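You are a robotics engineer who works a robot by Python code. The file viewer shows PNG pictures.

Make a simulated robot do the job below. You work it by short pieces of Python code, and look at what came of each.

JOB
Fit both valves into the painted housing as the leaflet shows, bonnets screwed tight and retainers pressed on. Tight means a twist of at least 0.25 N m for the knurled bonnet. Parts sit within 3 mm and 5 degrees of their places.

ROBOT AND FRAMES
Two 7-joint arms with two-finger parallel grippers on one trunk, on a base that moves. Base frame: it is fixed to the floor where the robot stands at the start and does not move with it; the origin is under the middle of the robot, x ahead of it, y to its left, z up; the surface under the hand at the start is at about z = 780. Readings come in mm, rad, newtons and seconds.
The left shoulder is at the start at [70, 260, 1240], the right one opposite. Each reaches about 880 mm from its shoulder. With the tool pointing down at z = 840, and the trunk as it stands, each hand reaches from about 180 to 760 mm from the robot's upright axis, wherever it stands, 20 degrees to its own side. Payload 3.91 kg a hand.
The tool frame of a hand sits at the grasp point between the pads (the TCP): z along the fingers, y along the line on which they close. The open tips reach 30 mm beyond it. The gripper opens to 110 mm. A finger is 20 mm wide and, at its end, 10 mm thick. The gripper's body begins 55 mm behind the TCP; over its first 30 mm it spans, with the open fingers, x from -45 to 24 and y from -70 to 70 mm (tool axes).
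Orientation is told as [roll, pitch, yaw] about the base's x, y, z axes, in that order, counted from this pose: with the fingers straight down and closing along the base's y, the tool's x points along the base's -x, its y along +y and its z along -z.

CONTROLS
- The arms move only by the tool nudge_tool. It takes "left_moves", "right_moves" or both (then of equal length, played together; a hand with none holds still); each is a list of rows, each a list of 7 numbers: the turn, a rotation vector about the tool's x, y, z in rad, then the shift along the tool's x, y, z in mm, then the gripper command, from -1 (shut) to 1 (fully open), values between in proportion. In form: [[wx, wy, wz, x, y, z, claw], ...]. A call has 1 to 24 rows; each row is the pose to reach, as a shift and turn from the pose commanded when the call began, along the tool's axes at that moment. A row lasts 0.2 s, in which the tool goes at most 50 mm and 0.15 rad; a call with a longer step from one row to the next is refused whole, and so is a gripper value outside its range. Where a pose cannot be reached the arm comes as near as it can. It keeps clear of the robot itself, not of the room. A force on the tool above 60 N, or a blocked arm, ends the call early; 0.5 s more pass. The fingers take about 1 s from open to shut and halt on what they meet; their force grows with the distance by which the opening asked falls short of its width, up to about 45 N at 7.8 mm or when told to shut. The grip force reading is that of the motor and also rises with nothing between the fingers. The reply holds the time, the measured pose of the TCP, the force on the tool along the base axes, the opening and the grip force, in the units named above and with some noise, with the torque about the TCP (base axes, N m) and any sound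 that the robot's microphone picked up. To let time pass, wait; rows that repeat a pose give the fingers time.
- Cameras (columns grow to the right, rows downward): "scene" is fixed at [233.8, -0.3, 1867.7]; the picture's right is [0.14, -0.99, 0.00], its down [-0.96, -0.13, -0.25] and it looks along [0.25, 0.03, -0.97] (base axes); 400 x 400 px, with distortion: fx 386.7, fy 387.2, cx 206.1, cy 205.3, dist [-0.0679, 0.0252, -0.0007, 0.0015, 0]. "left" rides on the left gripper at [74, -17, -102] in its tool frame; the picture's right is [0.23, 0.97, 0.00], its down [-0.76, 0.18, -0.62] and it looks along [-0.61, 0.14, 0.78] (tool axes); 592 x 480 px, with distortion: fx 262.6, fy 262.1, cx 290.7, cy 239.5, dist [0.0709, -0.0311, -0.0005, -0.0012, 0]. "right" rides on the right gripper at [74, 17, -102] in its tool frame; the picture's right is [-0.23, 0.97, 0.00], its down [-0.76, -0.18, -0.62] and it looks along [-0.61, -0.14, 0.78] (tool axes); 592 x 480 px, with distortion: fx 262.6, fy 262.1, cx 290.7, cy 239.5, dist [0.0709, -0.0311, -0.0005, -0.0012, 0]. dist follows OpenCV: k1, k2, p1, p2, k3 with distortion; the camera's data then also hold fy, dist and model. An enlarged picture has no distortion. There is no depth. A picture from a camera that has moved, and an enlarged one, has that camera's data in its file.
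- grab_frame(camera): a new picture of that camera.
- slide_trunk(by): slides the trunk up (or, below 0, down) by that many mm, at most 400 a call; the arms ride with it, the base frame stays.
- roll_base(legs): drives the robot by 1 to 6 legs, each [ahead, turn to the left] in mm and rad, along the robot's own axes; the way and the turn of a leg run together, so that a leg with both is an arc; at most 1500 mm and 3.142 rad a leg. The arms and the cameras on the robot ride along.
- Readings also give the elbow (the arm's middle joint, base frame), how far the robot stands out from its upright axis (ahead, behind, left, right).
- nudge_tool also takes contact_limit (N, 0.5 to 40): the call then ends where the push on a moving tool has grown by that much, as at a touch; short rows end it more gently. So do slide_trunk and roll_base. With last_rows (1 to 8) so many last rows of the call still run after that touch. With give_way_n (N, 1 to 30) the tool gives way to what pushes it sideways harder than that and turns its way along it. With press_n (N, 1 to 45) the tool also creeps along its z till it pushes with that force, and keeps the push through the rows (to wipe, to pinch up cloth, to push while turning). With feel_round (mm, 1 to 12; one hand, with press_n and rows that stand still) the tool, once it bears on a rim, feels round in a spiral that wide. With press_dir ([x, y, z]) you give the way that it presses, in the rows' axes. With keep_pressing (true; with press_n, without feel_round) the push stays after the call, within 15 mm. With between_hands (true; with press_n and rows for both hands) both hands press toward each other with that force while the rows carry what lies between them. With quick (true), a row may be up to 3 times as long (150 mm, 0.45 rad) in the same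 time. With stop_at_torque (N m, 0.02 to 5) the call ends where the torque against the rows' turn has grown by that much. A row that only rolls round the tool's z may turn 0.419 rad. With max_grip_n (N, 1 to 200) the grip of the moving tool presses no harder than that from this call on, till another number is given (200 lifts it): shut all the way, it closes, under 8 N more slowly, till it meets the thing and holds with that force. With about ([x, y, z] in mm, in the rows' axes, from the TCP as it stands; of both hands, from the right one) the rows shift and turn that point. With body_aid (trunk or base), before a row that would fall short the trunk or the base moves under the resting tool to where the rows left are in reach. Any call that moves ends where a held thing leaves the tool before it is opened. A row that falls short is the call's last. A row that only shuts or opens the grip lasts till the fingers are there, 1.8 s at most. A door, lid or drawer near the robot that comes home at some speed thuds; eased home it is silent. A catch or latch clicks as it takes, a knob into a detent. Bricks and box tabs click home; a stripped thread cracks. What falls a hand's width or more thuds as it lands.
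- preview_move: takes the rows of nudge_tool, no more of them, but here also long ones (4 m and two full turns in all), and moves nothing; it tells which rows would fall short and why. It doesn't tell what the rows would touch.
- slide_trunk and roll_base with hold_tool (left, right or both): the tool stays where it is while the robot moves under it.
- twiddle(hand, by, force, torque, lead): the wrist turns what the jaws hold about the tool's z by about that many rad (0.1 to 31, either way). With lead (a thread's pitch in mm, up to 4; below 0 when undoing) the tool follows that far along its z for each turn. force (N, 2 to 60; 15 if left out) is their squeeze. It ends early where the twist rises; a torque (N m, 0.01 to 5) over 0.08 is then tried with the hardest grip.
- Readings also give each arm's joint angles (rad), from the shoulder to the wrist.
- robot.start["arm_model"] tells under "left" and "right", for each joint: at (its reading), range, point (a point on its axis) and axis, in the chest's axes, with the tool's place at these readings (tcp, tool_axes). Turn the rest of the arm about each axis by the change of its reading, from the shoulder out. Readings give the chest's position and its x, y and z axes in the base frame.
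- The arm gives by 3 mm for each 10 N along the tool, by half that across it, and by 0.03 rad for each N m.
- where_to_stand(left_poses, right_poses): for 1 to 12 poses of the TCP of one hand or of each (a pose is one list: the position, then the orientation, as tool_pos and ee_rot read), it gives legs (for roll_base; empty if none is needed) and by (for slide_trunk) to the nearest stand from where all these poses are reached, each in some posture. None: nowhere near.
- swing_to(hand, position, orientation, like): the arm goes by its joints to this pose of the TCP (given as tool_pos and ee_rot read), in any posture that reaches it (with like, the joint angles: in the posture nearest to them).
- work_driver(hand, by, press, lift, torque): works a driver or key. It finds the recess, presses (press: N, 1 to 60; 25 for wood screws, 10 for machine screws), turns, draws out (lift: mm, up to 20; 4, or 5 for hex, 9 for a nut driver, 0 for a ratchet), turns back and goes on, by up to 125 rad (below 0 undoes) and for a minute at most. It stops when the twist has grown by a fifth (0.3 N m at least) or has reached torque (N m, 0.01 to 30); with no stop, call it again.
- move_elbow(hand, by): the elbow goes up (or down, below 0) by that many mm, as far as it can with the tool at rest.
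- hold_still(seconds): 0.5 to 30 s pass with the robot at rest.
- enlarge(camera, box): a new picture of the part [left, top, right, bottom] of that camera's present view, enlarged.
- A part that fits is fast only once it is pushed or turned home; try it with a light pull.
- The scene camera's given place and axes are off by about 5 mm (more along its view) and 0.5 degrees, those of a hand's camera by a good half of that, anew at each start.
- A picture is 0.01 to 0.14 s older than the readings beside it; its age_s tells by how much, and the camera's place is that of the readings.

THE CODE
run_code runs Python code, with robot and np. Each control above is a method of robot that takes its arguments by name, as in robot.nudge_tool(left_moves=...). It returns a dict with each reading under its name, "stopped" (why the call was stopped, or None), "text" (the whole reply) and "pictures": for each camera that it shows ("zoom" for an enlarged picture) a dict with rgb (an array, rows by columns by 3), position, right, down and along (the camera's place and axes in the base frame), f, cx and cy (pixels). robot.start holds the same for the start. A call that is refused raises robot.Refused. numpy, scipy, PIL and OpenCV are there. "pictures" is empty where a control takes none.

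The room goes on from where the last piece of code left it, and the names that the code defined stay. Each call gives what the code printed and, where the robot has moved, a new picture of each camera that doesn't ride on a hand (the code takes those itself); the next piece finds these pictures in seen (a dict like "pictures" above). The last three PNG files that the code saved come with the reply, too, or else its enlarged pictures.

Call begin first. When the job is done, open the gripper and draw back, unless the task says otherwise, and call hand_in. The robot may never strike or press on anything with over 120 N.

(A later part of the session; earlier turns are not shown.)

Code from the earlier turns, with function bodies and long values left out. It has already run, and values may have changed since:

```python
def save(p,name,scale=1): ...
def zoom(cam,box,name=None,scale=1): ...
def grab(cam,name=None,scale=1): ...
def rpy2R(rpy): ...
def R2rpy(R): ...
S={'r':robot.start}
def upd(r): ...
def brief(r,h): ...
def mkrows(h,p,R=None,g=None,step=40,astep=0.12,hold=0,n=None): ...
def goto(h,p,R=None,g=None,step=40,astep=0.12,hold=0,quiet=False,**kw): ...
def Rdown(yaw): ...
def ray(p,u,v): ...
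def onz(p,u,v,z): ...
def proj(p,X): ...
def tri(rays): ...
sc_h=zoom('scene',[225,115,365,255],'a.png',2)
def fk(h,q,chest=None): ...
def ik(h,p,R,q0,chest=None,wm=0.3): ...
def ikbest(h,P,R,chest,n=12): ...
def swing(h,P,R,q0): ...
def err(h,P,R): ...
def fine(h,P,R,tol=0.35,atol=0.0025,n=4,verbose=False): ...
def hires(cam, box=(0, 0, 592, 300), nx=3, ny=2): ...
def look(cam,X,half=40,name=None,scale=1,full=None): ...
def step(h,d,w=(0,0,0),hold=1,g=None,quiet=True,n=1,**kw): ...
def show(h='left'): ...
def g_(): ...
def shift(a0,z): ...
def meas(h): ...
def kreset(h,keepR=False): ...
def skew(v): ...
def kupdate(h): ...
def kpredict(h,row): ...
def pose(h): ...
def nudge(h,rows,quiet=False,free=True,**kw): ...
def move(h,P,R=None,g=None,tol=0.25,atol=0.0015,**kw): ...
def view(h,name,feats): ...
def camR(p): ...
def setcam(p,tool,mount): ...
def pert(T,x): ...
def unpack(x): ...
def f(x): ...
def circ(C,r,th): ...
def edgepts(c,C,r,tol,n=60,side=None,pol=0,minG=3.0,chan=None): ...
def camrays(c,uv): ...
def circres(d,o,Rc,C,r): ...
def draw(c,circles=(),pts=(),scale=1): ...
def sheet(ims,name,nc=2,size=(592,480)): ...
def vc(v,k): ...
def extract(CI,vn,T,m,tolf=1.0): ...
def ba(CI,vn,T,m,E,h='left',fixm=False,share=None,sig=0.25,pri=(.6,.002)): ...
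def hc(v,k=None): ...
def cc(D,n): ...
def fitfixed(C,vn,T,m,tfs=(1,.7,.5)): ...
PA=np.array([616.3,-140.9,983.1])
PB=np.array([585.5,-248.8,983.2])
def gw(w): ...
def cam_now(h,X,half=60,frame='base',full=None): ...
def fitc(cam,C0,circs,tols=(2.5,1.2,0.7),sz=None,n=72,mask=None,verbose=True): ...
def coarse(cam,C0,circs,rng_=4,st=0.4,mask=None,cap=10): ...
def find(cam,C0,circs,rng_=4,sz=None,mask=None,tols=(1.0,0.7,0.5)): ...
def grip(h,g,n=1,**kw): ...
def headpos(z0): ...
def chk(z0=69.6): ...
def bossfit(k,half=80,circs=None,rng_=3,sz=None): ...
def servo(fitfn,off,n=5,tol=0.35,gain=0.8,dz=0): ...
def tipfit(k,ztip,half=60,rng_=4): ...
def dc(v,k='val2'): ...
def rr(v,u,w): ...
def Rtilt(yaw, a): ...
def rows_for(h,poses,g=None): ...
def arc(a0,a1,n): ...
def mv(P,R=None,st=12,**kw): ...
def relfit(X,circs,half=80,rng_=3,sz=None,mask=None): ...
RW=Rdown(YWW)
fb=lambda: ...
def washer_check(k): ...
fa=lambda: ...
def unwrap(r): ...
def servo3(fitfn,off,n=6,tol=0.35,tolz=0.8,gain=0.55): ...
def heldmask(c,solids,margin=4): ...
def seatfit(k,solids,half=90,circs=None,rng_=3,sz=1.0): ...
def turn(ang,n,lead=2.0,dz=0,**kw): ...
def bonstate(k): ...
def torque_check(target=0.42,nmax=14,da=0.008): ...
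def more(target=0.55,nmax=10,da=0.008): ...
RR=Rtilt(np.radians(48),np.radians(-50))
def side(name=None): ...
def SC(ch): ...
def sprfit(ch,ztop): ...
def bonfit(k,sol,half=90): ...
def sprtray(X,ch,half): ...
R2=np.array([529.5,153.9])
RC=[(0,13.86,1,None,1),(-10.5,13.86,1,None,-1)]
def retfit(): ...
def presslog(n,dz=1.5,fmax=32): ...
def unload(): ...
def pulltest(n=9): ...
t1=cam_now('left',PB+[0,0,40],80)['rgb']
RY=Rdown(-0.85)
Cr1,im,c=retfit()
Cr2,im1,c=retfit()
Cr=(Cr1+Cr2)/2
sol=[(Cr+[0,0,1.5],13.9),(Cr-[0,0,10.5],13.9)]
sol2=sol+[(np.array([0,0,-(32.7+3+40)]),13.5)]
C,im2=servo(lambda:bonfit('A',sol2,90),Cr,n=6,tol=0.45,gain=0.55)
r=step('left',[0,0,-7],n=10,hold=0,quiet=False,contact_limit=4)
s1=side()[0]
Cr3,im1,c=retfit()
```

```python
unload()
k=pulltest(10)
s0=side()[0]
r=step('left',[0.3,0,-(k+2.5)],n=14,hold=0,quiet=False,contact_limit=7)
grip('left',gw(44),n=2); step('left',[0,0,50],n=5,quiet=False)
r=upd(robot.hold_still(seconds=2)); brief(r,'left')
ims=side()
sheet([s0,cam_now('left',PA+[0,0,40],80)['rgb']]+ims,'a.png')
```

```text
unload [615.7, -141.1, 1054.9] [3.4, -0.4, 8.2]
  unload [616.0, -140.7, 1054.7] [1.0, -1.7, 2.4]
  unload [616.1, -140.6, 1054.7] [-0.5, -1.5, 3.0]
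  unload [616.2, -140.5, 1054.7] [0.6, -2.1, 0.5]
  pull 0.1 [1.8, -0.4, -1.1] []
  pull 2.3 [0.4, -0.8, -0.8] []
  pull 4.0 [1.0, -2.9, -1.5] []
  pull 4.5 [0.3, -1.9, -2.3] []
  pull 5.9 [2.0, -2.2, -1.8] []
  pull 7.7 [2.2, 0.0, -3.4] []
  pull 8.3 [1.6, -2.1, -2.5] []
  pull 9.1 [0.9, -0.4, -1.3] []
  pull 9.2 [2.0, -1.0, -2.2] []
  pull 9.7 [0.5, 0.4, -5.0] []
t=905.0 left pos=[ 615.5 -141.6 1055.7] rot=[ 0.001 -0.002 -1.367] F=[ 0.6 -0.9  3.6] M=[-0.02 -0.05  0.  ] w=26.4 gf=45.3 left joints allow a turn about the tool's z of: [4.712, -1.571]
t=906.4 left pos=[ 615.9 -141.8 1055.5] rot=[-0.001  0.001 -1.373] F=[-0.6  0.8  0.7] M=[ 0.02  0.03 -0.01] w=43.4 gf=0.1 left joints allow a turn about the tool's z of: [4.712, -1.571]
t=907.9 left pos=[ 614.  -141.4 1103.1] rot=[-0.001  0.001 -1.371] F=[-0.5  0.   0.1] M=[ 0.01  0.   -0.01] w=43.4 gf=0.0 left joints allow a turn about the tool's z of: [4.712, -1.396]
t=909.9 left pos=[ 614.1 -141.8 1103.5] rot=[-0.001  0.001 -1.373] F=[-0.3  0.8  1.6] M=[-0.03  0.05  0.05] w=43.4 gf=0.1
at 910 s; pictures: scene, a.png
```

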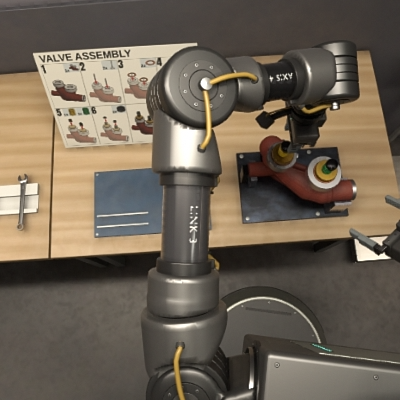

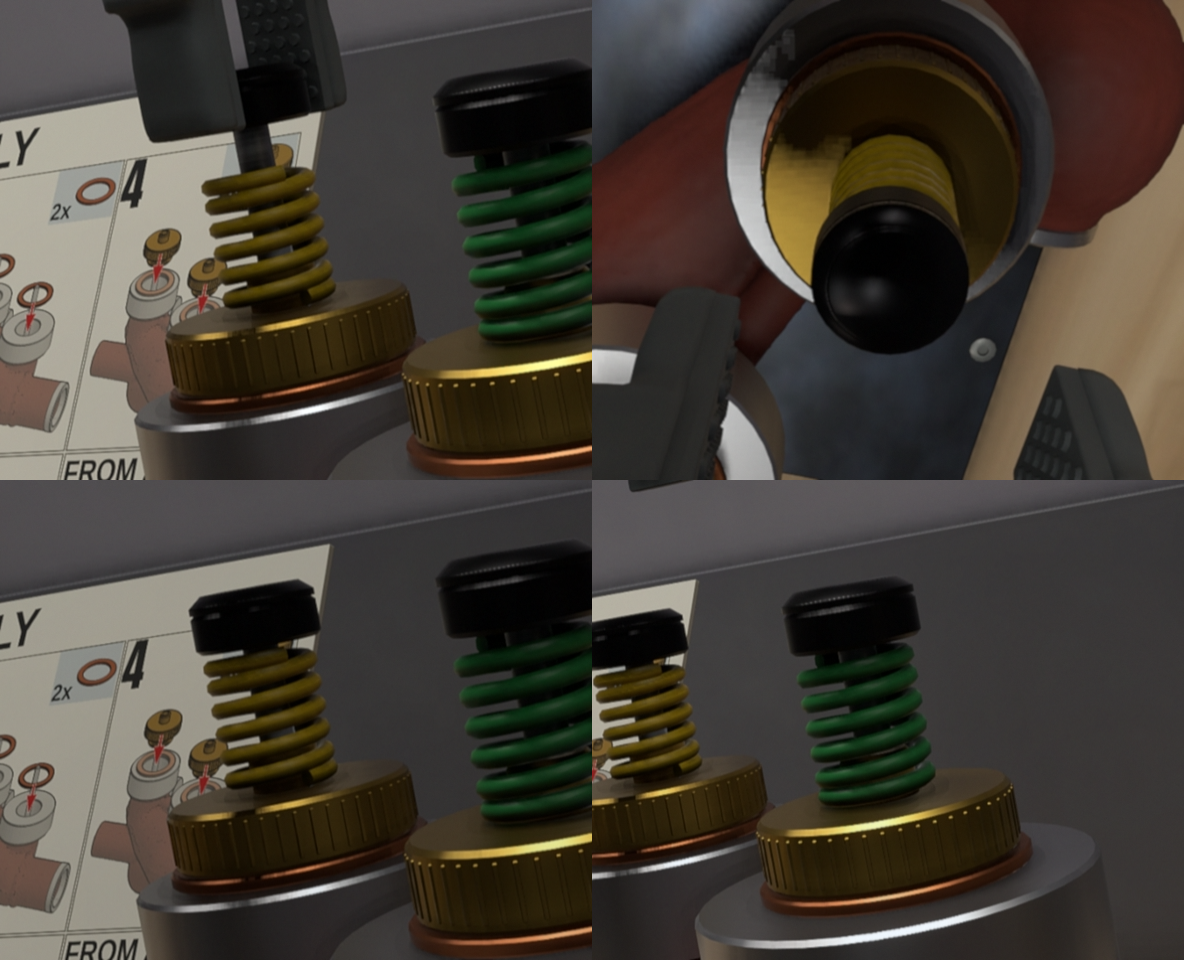

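```python
mv([600,-120,1170],RW,st=25)
move('left',[500,300,1200],RW,g=1.0,step=35)
move('right',[440,-420,1150],RR,step=25)
r=upd(robot.hold_still(seconds=2)); print(r['text'])
za=zoom('scene',[225,115,365,255]); zb=zoom('scene',[255,130,350,205]); 
sheet([za['rgb'],zb['rgb']],'a.png',size=(600,600))
print(onz(za,92/2,238/2,795),onz(sc_h,92/2,238/2,795))
print(np.abs(za['rgb'][40:300,20:200].astype(int)-sc_h['rgb'][40:300,20:200]).mean())
```

```text
est [ 599.968 -120.046 1169.851] [-0.    0.   -1.37] t=911.6 left pos=[ 599.8 -120.2 1169.3] rot=[-0.001  0.001 -1.373] F=[0.7 0.2 0.7] M=[-0.01 -0.01  0.01] w=43.4 gf=0.0 left joints allow a turn about the tool's z of: [4.712, -1.396]
est [ 500.  300. 1200.] [ 0.    0.   -1.37] t=915.2 left pos=[ 499.6  298.5 1200.5] rot=[-0.005 -0.003 -1.37 ] F=[0.1 0.4 0.8] M=[-0.04  0.04  0.01] w=110.0 gf=0.1 left joints allow a turn about the tool's z of: [3.491, -2.269]
t=916.3 right pos=[ 459.1 -374.8 1054. ] rot=[-0.01  -0.872  0.845] F=[-0.5 -0.1 -0.4] M=[-0.01  0.03  0.  ] w=110.1 gf=0.0 right hand out of reach, approached as far as the arm can: row 2 (row 2: joint 4 at its end (1 is at the shoulder); short by 20.0 mm and 0.0 rad) | right joints allow a turn about the tool's z of: [1.571, -4.712]
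clock: 918.3
left_tool_pos: [499.8, 298.1, 1200.5]
left_ee_rot: [0.004, 0.0, -1.369]
left_wrist_force: [-1.4, 0.6, -1.0]
left_mean force: [-0.08, -0.02, 0.11]
left_moment: [0.03, -0.02, -0.03]
left_gripper_width: 110.0
left_gripper_force: 0.0
left_joint angles: [2.527, 1.07, -2.522, 1.677, -1.464, 0.393, 0.62]
left_elbow: [263.3, 331.3, 1472.2]
right_tool_pos: [458.6, -374.7, 1053.9]
right_ee_rot: [-0.009, -0.872, 0.845]
right_wrist_force: [0.5, -0.8, -0.3]
right_mean force: [0.14, 0.15, -0.19]
right_moment: [0.0, 0.01, -0.01]
right_gripper_width: 110.1
right_gripper_force: 0.0
right_joint angles: [1.574, 0.771, -2.244, 2.517, -0.047, -0.92, 1.583]
right_elbow: [419.2, -759.9, 1307.8]
trunk travel left (down, up): [-838.0, 102.0]
robot x, y, heading: [57.1, -251.2, -0.001]
stands out: [515.0, 284.0, 662.0, 586.0]
chest position: [59.1, -251.8, 1325.4]
chest axes: [[1.0, 0.0024, -0.0001], [-0.0024, 1.0, -0.0001], [0.0001, 0.0001, 1.0]]
[675.911 -44.848 795.   ] [675.911 -44.848 795.   ]
6.502101139601139
at 918 s; pictures: scene, a.png
```

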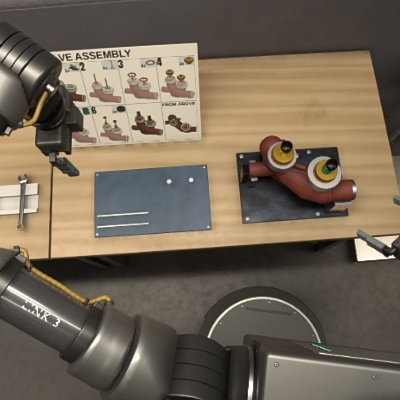

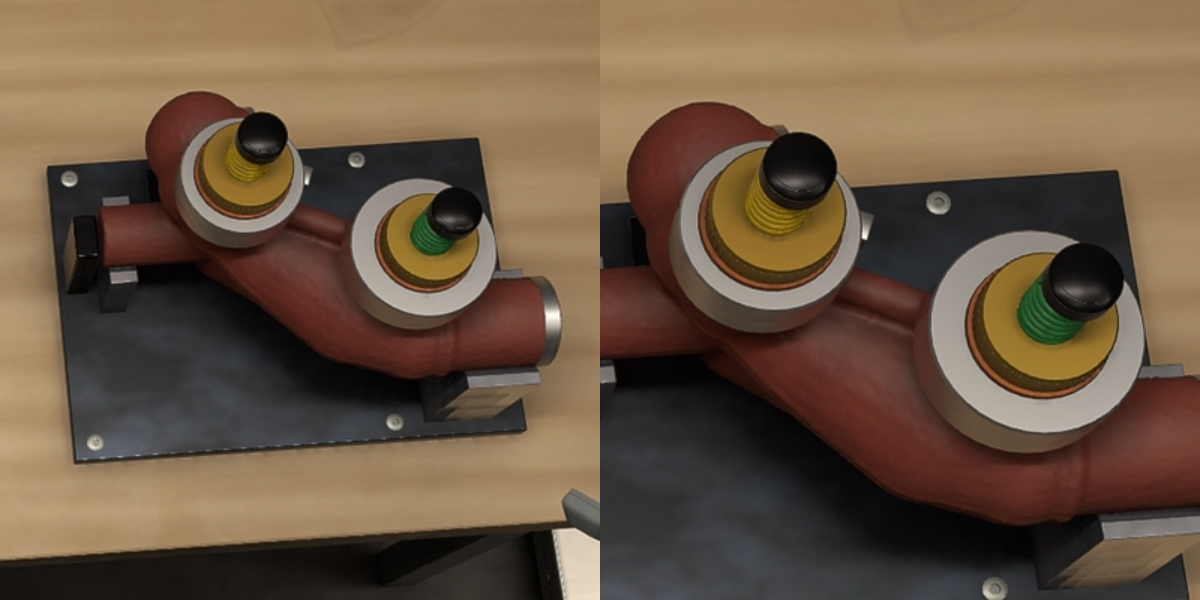

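```python
r=upd(robot.slide_trunk(by=95)); brief(r,'right'); brief(r,'left')
z=zoom('scene',[245,120,365,220],'a.png',1.5)
```

```text
t=920.0 right pos=[ 459.7 -374.4 1148. ] rot=[-0.009 -0.872  0.845] F=[-1.5 -0.1 -1.2] M=[-0.01  0.03  0.02] w=110.1 gf=0.0 
t=920.0 left pos=[ 499.5  299.2 1296.2] rot=[ 0.004 -0.001 -1.369] F=[ 0.4  0.4 -0.7] M=[0.   0.01 0.04] w=110.0 gf=0.1
at 920 s; pictures: scene, a.png
```

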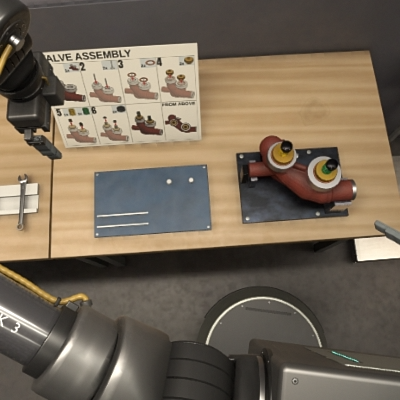

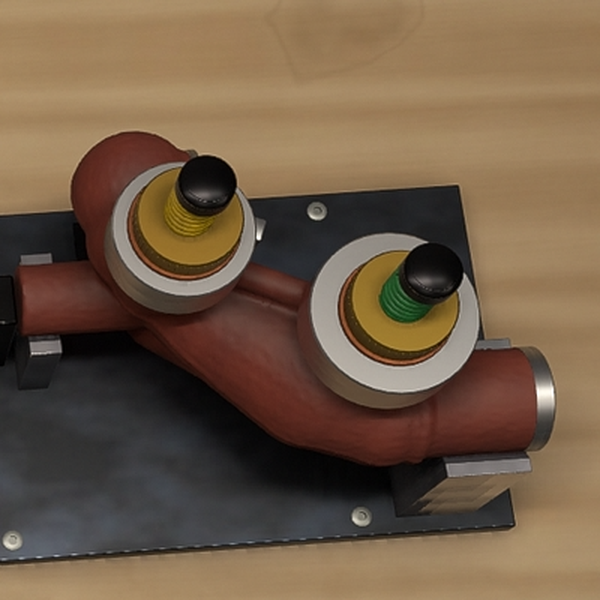

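Request:
hand_in()

```text
Handed in.
```

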